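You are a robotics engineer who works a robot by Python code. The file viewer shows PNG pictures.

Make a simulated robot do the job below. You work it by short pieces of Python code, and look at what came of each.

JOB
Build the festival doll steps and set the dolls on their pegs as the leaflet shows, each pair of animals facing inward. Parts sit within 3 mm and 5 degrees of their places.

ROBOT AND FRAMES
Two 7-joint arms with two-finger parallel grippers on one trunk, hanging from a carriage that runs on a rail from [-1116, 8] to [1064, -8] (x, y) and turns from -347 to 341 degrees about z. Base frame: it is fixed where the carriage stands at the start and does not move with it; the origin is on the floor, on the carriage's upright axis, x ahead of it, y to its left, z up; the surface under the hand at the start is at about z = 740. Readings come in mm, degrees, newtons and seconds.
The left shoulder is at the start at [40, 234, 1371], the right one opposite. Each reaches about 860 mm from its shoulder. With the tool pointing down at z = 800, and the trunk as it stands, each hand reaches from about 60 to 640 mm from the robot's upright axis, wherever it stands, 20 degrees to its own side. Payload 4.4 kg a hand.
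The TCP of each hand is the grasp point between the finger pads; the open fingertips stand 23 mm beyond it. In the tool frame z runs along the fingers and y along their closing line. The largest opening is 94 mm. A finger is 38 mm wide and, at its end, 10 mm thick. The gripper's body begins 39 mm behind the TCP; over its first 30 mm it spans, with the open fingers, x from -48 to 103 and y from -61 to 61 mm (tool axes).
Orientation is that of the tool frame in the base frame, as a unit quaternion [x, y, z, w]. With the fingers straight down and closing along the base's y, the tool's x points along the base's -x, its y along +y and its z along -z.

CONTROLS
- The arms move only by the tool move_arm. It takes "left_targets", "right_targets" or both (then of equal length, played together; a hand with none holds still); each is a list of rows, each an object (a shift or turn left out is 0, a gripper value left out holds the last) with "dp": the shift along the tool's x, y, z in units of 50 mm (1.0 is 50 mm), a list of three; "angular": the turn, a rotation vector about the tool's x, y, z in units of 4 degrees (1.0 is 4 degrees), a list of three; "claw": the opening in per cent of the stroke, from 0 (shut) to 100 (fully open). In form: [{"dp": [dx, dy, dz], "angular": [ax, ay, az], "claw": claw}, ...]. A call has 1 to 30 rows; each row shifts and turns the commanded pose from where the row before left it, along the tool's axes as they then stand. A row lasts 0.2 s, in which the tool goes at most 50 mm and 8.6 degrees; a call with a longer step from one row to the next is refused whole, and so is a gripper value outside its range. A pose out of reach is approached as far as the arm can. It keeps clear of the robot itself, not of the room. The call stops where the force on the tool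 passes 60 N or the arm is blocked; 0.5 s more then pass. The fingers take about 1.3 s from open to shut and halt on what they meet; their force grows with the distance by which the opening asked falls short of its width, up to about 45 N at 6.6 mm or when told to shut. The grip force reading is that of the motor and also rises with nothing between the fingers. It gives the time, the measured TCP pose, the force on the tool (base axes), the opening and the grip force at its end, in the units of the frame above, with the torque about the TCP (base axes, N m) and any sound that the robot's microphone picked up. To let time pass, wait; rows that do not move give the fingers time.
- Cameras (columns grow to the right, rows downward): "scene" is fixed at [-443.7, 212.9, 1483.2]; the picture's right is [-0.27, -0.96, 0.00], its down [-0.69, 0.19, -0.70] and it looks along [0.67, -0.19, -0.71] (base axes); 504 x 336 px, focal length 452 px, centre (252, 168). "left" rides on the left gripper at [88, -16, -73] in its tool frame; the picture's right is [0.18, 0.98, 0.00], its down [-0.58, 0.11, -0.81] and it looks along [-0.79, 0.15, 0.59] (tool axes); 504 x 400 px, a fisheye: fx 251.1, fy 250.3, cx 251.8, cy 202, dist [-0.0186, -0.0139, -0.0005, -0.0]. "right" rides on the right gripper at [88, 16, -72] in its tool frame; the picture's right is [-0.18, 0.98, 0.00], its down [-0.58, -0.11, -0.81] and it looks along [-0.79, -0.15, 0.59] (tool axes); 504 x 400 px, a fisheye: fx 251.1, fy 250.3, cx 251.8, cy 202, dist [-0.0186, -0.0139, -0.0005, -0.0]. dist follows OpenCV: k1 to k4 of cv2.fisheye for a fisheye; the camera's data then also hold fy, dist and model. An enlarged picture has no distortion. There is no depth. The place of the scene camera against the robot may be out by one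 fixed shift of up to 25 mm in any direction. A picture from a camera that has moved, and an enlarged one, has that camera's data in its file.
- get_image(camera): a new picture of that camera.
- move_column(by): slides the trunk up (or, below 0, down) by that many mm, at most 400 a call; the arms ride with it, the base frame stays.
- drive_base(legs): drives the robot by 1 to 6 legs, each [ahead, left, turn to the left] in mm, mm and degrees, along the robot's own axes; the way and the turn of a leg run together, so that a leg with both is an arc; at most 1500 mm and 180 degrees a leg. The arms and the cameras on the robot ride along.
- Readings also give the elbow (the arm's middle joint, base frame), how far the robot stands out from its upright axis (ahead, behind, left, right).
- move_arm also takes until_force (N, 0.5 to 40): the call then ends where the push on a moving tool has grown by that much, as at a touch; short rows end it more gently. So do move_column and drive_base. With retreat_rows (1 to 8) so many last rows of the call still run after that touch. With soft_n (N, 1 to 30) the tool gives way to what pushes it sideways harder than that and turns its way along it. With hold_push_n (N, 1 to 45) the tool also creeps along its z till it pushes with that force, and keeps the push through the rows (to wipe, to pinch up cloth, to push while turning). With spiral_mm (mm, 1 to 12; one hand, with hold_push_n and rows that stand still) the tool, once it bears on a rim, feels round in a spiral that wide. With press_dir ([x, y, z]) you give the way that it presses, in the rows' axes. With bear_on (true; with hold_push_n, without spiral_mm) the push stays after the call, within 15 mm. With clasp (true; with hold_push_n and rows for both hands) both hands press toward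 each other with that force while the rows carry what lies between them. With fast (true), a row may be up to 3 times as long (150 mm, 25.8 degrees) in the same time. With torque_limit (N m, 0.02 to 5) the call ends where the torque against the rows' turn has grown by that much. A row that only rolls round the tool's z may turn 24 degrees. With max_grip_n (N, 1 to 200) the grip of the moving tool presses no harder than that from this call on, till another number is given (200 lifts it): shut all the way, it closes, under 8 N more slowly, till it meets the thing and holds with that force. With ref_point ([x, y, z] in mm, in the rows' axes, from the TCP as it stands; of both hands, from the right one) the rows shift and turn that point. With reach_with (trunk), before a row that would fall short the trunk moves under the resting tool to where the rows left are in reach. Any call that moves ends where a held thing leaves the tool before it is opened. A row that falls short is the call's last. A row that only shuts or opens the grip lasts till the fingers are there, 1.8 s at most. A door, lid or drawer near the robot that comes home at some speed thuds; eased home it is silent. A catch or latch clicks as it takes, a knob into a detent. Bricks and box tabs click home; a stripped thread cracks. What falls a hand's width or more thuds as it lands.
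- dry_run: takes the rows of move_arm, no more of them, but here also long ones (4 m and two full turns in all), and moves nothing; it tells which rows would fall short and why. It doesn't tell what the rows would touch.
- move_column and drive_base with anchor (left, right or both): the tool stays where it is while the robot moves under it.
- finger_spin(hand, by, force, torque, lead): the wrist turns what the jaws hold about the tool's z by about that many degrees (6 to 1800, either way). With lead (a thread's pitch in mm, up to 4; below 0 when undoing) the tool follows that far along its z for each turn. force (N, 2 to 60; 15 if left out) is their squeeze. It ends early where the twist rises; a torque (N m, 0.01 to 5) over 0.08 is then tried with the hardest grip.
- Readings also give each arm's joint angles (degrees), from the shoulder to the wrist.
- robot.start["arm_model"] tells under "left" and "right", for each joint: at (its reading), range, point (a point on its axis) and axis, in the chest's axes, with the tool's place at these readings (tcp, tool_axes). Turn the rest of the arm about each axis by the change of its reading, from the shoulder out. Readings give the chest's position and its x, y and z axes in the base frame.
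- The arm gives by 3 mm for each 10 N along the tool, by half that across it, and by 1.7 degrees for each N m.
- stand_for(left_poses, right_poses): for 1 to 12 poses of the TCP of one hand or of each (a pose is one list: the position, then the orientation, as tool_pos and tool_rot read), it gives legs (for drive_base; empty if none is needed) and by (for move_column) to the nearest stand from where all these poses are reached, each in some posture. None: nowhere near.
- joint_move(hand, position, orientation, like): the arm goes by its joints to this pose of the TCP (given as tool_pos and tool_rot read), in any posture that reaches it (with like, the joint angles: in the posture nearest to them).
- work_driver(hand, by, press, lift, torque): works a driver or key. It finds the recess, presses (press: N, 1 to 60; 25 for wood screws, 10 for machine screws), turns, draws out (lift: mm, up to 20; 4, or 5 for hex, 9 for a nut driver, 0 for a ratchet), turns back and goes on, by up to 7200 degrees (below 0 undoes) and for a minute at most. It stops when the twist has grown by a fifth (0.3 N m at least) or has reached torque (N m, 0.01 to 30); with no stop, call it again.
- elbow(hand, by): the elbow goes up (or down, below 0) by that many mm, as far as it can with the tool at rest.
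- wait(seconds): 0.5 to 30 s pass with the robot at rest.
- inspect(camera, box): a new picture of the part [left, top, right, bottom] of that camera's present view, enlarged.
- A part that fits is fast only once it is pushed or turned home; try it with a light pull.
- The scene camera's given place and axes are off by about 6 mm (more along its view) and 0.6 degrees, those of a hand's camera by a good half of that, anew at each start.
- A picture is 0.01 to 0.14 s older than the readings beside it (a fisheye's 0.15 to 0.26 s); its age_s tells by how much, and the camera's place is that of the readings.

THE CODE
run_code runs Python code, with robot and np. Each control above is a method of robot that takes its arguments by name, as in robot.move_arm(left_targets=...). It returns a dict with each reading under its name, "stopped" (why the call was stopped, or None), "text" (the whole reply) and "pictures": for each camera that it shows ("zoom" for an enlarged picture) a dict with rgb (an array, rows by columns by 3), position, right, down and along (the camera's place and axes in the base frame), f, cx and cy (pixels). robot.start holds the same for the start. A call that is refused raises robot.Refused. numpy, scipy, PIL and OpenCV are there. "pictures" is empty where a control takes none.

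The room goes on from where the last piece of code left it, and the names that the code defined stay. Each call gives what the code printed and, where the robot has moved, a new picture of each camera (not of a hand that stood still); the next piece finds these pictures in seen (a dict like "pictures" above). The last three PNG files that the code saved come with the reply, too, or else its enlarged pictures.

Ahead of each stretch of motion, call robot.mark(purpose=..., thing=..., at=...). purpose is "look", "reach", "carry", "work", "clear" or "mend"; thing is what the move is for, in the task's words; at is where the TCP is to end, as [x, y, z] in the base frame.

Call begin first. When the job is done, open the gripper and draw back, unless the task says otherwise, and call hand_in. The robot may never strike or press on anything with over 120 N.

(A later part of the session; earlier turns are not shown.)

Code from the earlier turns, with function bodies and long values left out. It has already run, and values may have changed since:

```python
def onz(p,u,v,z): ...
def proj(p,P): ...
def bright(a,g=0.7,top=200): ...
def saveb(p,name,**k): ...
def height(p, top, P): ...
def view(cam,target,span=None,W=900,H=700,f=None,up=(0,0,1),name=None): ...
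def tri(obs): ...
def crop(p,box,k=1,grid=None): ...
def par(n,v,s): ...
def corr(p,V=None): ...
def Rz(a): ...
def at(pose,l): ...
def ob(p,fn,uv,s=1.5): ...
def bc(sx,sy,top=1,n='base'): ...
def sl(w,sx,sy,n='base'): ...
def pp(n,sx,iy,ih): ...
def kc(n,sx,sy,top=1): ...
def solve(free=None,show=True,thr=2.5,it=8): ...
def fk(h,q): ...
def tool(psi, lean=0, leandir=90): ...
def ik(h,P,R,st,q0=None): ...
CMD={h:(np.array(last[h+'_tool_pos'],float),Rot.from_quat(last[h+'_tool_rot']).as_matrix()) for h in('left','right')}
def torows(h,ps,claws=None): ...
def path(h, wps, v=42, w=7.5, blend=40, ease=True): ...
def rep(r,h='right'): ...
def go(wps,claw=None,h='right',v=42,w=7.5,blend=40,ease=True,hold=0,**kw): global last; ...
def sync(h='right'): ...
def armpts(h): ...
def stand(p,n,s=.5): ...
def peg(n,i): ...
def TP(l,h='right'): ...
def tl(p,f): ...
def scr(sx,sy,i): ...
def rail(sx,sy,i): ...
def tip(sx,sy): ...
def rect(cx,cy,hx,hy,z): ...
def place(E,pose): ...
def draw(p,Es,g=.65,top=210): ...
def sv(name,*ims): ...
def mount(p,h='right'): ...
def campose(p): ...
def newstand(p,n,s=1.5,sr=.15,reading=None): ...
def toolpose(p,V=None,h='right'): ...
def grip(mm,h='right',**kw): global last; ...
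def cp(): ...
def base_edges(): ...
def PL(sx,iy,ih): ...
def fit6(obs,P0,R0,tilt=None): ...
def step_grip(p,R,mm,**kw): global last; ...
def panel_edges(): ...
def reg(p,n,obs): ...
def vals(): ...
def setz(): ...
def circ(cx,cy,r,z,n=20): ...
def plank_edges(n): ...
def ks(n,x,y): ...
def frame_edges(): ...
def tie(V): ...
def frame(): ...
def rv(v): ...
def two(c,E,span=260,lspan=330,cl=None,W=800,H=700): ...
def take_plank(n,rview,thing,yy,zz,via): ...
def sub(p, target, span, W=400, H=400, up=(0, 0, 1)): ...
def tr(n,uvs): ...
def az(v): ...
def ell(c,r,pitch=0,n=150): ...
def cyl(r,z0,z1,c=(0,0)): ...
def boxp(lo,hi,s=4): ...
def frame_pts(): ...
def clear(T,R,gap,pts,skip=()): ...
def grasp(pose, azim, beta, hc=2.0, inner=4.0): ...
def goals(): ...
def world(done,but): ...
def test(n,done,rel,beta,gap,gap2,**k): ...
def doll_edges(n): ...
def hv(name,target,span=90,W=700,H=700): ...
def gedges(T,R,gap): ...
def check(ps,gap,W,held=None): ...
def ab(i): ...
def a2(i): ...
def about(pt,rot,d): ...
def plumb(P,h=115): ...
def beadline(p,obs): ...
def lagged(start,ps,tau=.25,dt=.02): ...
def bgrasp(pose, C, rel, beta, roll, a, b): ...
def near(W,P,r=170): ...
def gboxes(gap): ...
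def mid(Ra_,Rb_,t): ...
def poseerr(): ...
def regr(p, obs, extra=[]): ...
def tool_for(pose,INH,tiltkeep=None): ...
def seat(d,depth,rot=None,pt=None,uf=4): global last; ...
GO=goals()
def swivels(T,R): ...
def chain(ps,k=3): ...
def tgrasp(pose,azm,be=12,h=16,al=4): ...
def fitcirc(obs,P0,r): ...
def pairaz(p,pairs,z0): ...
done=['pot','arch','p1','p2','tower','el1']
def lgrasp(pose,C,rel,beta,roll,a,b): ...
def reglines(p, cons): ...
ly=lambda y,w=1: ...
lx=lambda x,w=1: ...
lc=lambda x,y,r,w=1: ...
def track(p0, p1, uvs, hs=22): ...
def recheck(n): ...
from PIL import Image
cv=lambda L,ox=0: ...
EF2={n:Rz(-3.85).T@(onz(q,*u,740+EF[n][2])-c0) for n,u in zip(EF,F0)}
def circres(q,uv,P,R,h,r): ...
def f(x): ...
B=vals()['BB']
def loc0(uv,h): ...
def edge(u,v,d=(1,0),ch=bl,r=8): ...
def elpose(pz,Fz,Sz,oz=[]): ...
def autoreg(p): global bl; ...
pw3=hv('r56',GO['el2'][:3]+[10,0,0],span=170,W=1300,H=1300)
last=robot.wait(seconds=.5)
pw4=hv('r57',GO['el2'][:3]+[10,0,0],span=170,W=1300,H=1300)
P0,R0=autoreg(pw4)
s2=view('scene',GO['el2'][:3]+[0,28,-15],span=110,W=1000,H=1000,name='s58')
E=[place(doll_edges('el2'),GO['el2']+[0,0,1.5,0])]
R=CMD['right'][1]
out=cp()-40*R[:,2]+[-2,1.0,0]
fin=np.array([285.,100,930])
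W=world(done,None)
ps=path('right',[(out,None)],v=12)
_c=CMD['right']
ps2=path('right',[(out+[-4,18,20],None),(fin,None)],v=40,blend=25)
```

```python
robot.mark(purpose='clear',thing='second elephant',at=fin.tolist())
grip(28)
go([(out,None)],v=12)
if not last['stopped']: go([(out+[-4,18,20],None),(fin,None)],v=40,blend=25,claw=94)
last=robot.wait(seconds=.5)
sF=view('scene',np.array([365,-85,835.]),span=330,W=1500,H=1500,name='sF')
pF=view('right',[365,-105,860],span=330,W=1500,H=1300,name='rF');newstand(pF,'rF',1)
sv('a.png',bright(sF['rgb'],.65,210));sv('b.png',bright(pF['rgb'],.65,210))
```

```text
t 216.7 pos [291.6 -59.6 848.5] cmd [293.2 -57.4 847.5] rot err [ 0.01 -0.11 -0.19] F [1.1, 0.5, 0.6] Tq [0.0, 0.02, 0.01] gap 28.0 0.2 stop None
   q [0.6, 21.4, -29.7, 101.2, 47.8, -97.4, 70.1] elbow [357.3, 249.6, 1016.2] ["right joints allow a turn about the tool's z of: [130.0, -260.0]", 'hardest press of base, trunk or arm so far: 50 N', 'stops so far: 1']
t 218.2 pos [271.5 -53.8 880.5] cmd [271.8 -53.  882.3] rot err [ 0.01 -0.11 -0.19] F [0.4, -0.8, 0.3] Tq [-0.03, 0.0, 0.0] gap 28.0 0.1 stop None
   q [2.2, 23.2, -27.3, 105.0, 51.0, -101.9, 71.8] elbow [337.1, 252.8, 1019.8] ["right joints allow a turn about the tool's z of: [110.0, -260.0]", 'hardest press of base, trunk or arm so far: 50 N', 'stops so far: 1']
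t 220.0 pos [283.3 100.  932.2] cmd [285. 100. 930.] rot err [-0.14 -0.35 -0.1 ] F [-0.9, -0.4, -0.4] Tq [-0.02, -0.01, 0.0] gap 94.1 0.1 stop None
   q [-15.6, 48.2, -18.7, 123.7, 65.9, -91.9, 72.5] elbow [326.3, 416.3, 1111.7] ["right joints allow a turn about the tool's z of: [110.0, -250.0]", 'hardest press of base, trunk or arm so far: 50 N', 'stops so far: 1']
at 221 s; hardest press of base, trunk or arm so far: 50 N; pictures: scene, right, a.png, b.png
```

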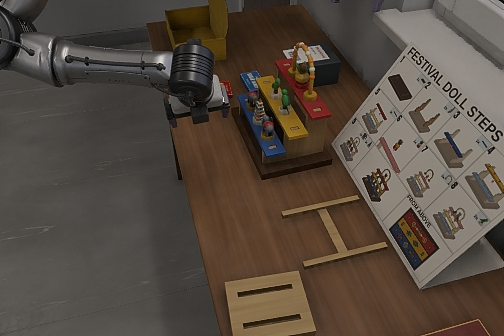

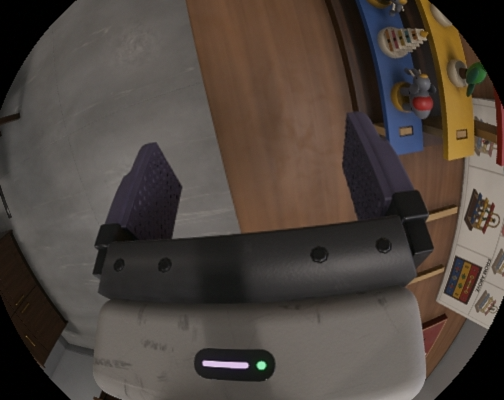

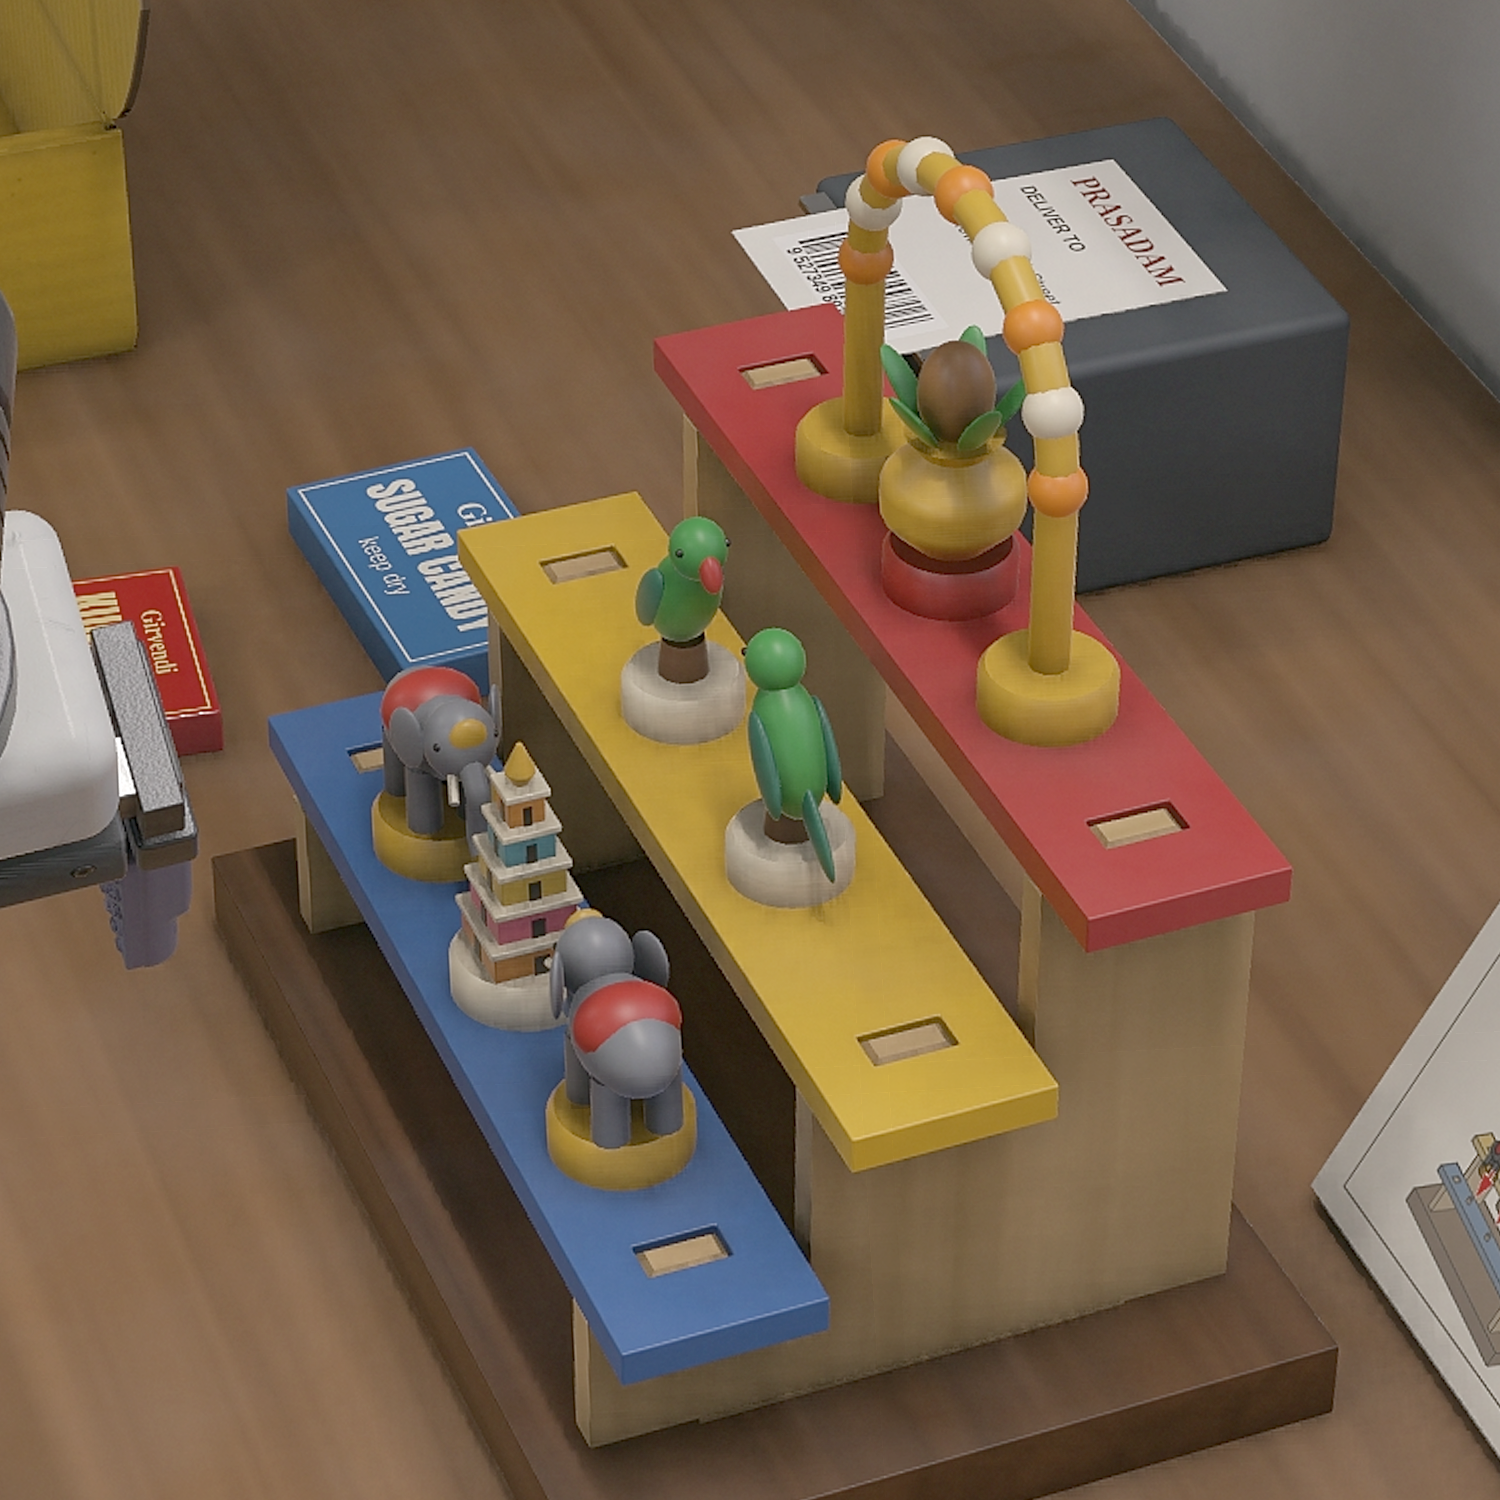

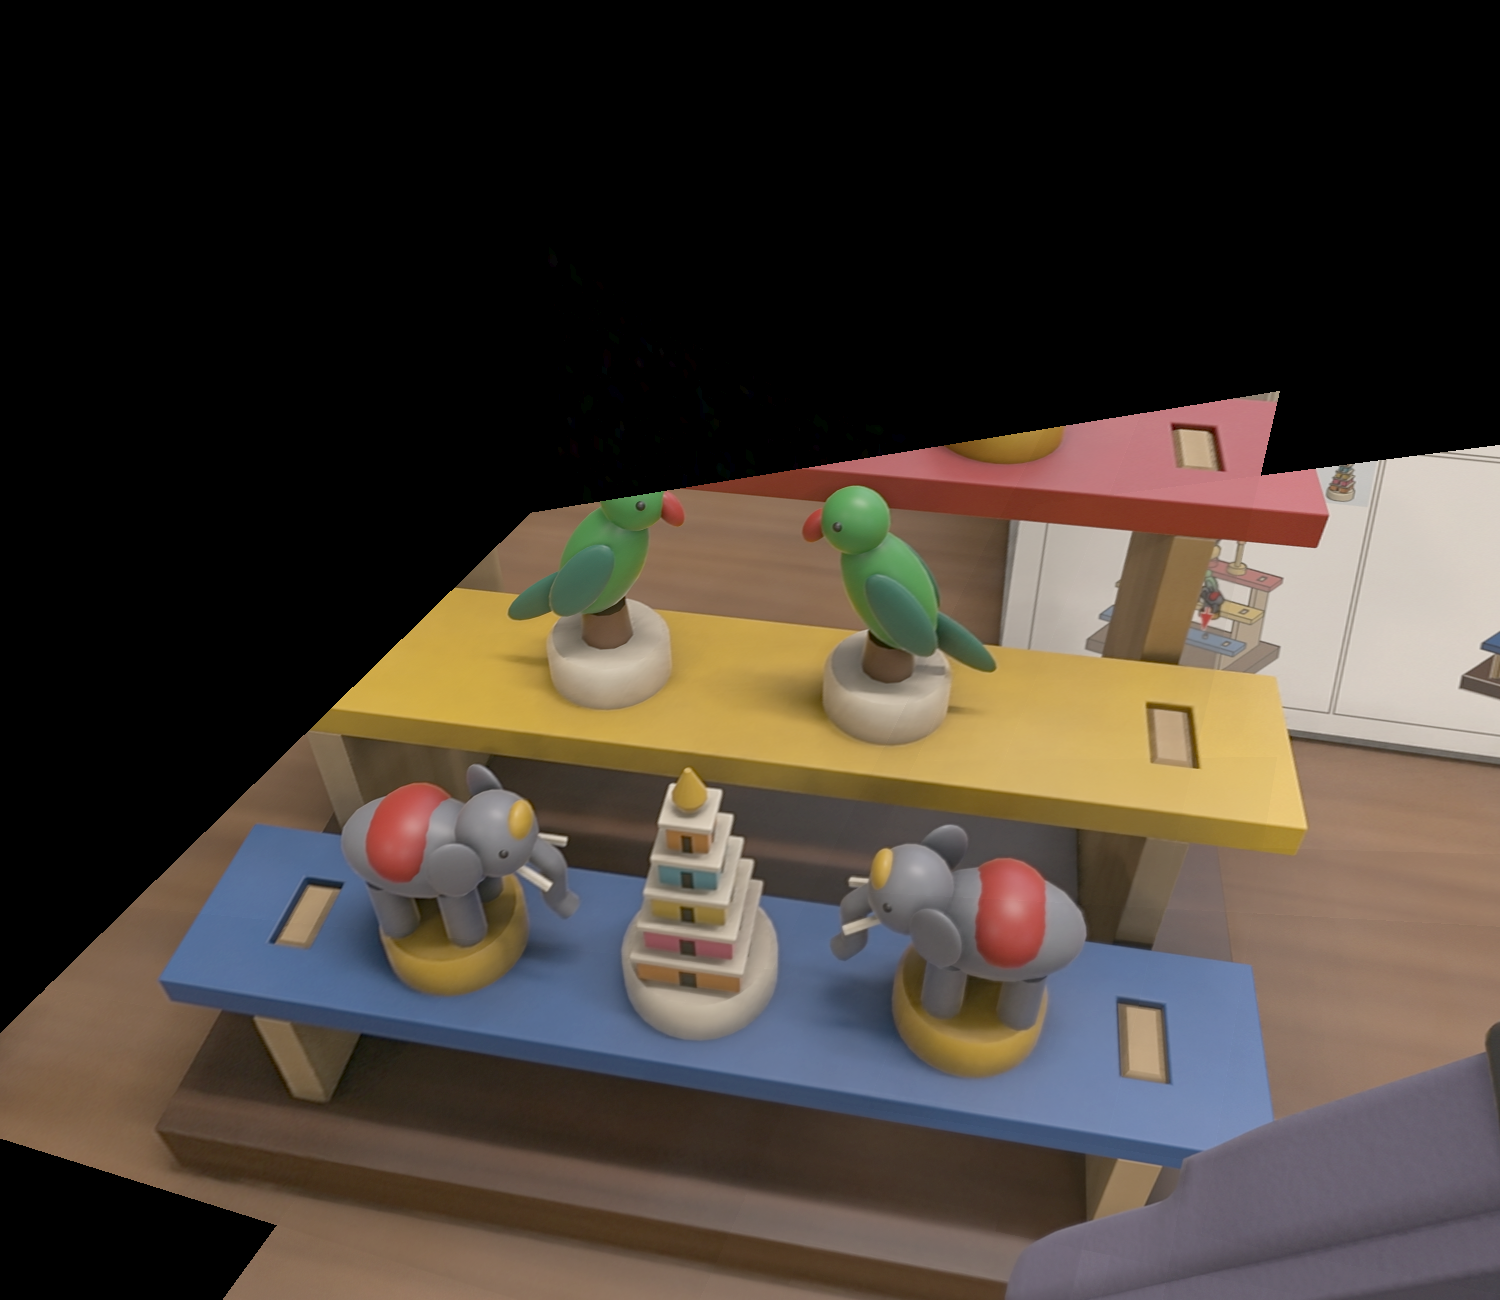

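```python
cons=[((163,980),0,ly(23)),((163,980),0,lx(120)),((256,825),0,ly(-23)),((256,825),0,lx(120)),((1252,967),0,ly(-23)),((1252,967),0,lx(-120)),((700,1071),0,ly(23)),((1180,1152),0,ly(23))]
loc=reglines(pF,cons)
for n,a,b in(('el1',(566,840),(550,886)),('el2',(844,930),(850,882))):
    A_,B_=loc(a,30),loc(b,30);m=(A_+B_)/2;c=np.array([58.1 if n=='el1' else -58.1,0])
    print(n,A_,B_,'pair',(az(np.r_[A_-B_,0])+90)%180,'mid',az(np.r_[m-c,0]),np.linalg.norm(m-c))
print('tower',az(np.r_[loc((634,958),19.6)-loc((741,975),19.6),0]))
E=[np.concatenate([place(doll_edges(n),GO[n]+[0,0,1.2,0]) for n in GO])]
sv('a.png',draw(sF,E))
print({n:GO[n].round(1).tolist() for n in GO})
sv('b.png',draw(pF,[np.concatenate([place(doll_edges(n),GO[n]) for n in GO if n not in('arch','pot')])])[400:1200,200:1300])
z=robot.inspect(camera='scene',box=[345,140,475,280])['pictures']['zoom'];Image.fromarray(bright(z['rgb'],.8,210)).resize((z['rgb'].shape[1]*2,z['rgb'].shape[0]*2),Image.LANCZOS).save('c.png')
```

```text
reg [ 0.06 -1.05 -0.57  0.08  0.13  0.37] [-0.5 -0.3  0.3  0.3 -0.2 -0.   0.   0.4]
el1 [32.  -8.7] [31.7  3.7] pair 1.0999999999999943 mid -174.6 26.3804698209625
el2 [-30.    3.9] [-29.8  -8.2] pair 1.0 mid -4.3 28.283686520592436
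tower -0.3
{'pot': [367.6, -158.5, 886.2, 181.6], 'arch': [367.6, -158.5, 886.2, 1.6], 'p1': [397.8, -107.4, 844.4, 181.6], 'p2': [333.8, -109.1, 844.4, 1.6], 'el1': [422.8, -56.6, 802.2, 181.6], 'el2': [306.9, -59.8, 802.2, 1.6], 'tower': [364.8, -58.2, 802.2, 1.6]}
at 221 s; hardest press of base, trunk or arm so far: 50 N; pictures: a.png, b.png, c.png
```

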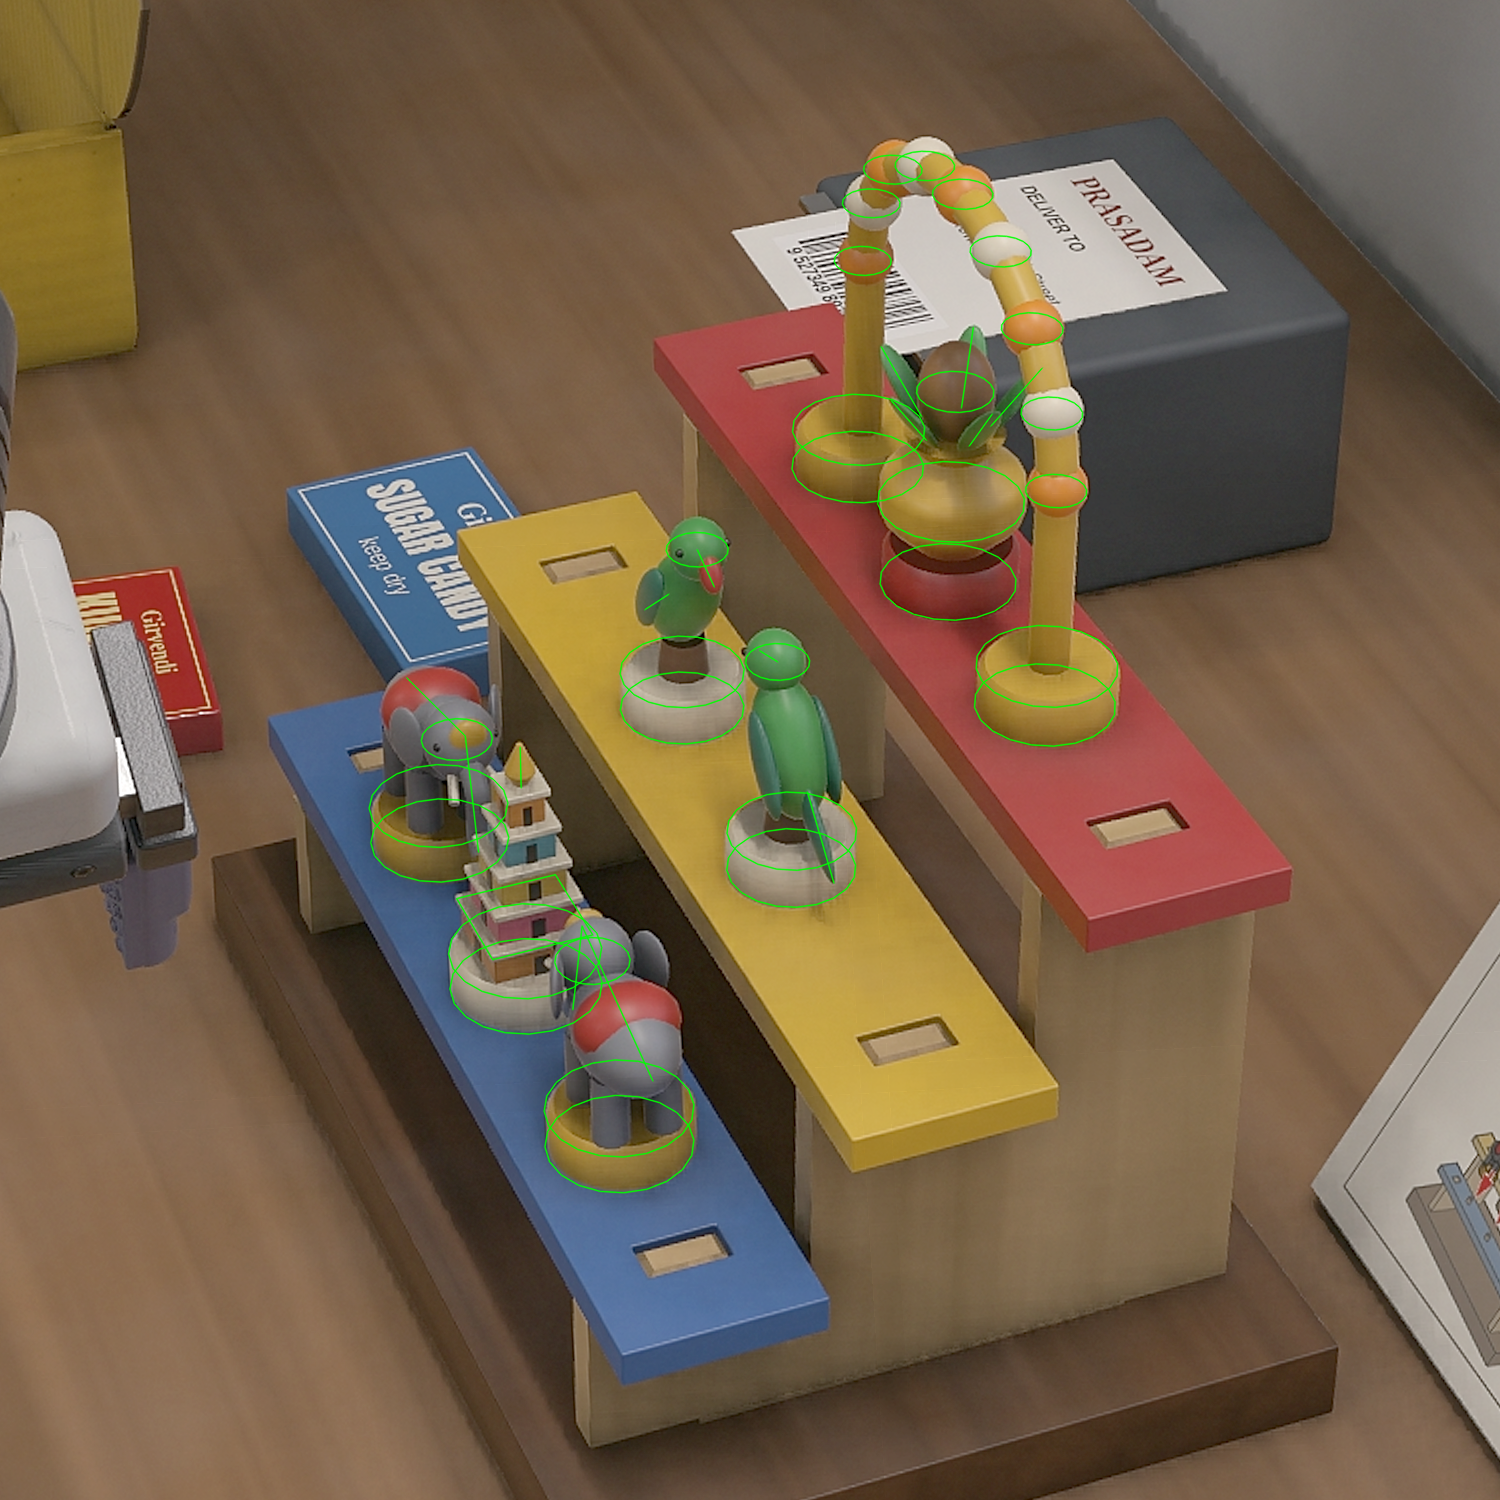

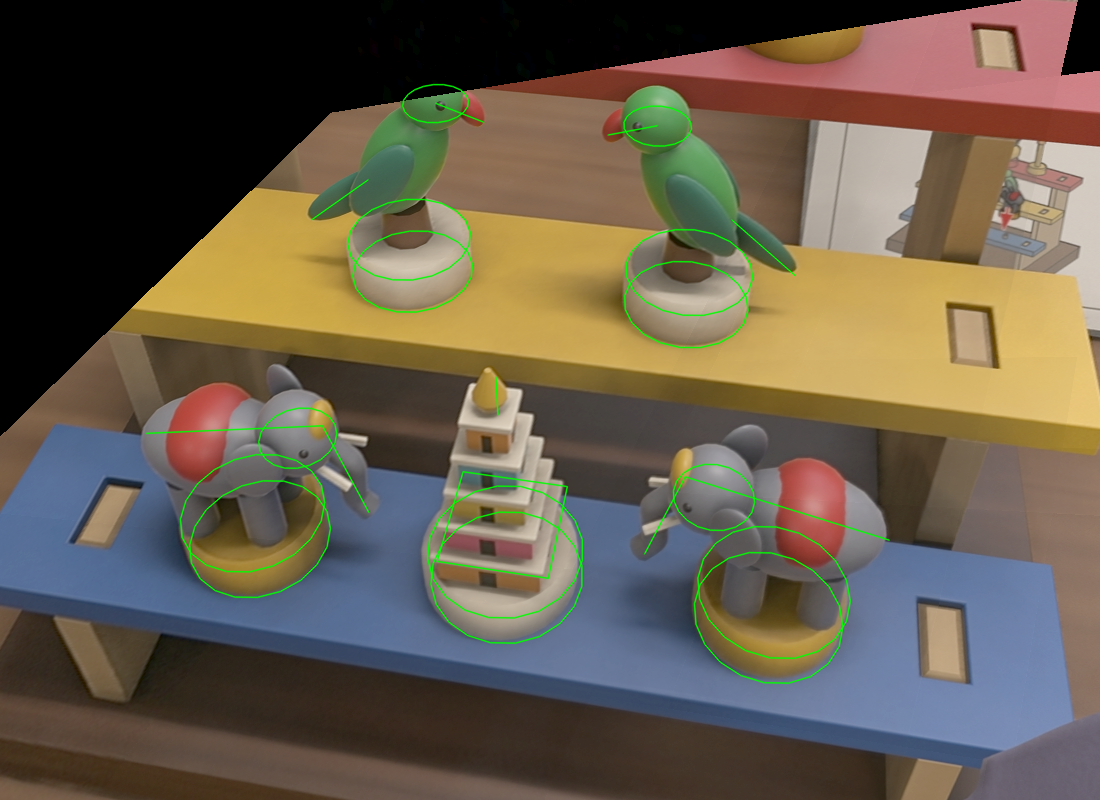

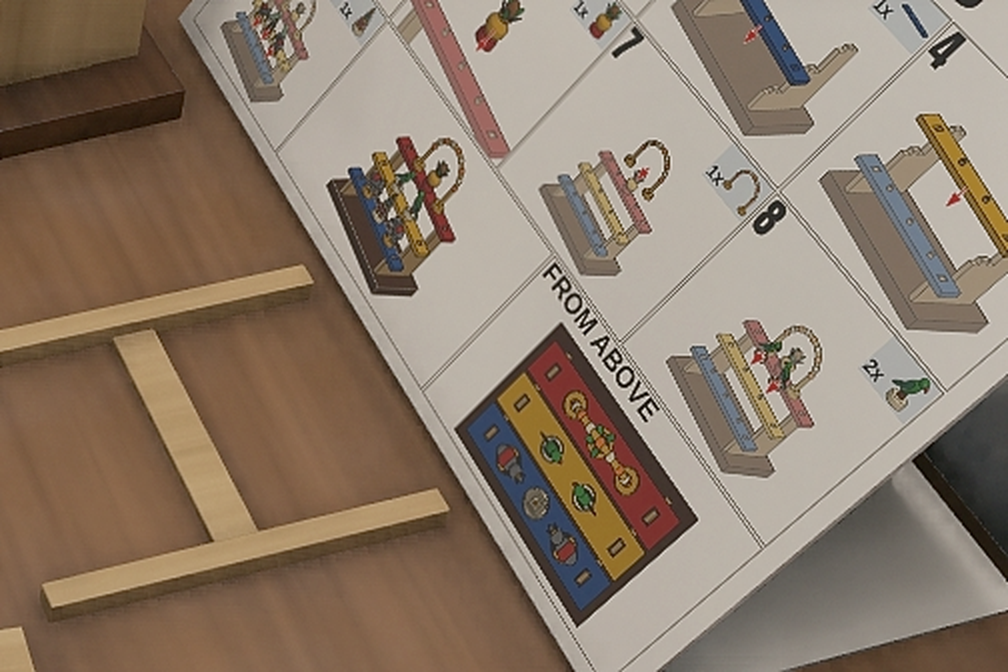

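Request:
hand_in()

```text
Handed in.
```

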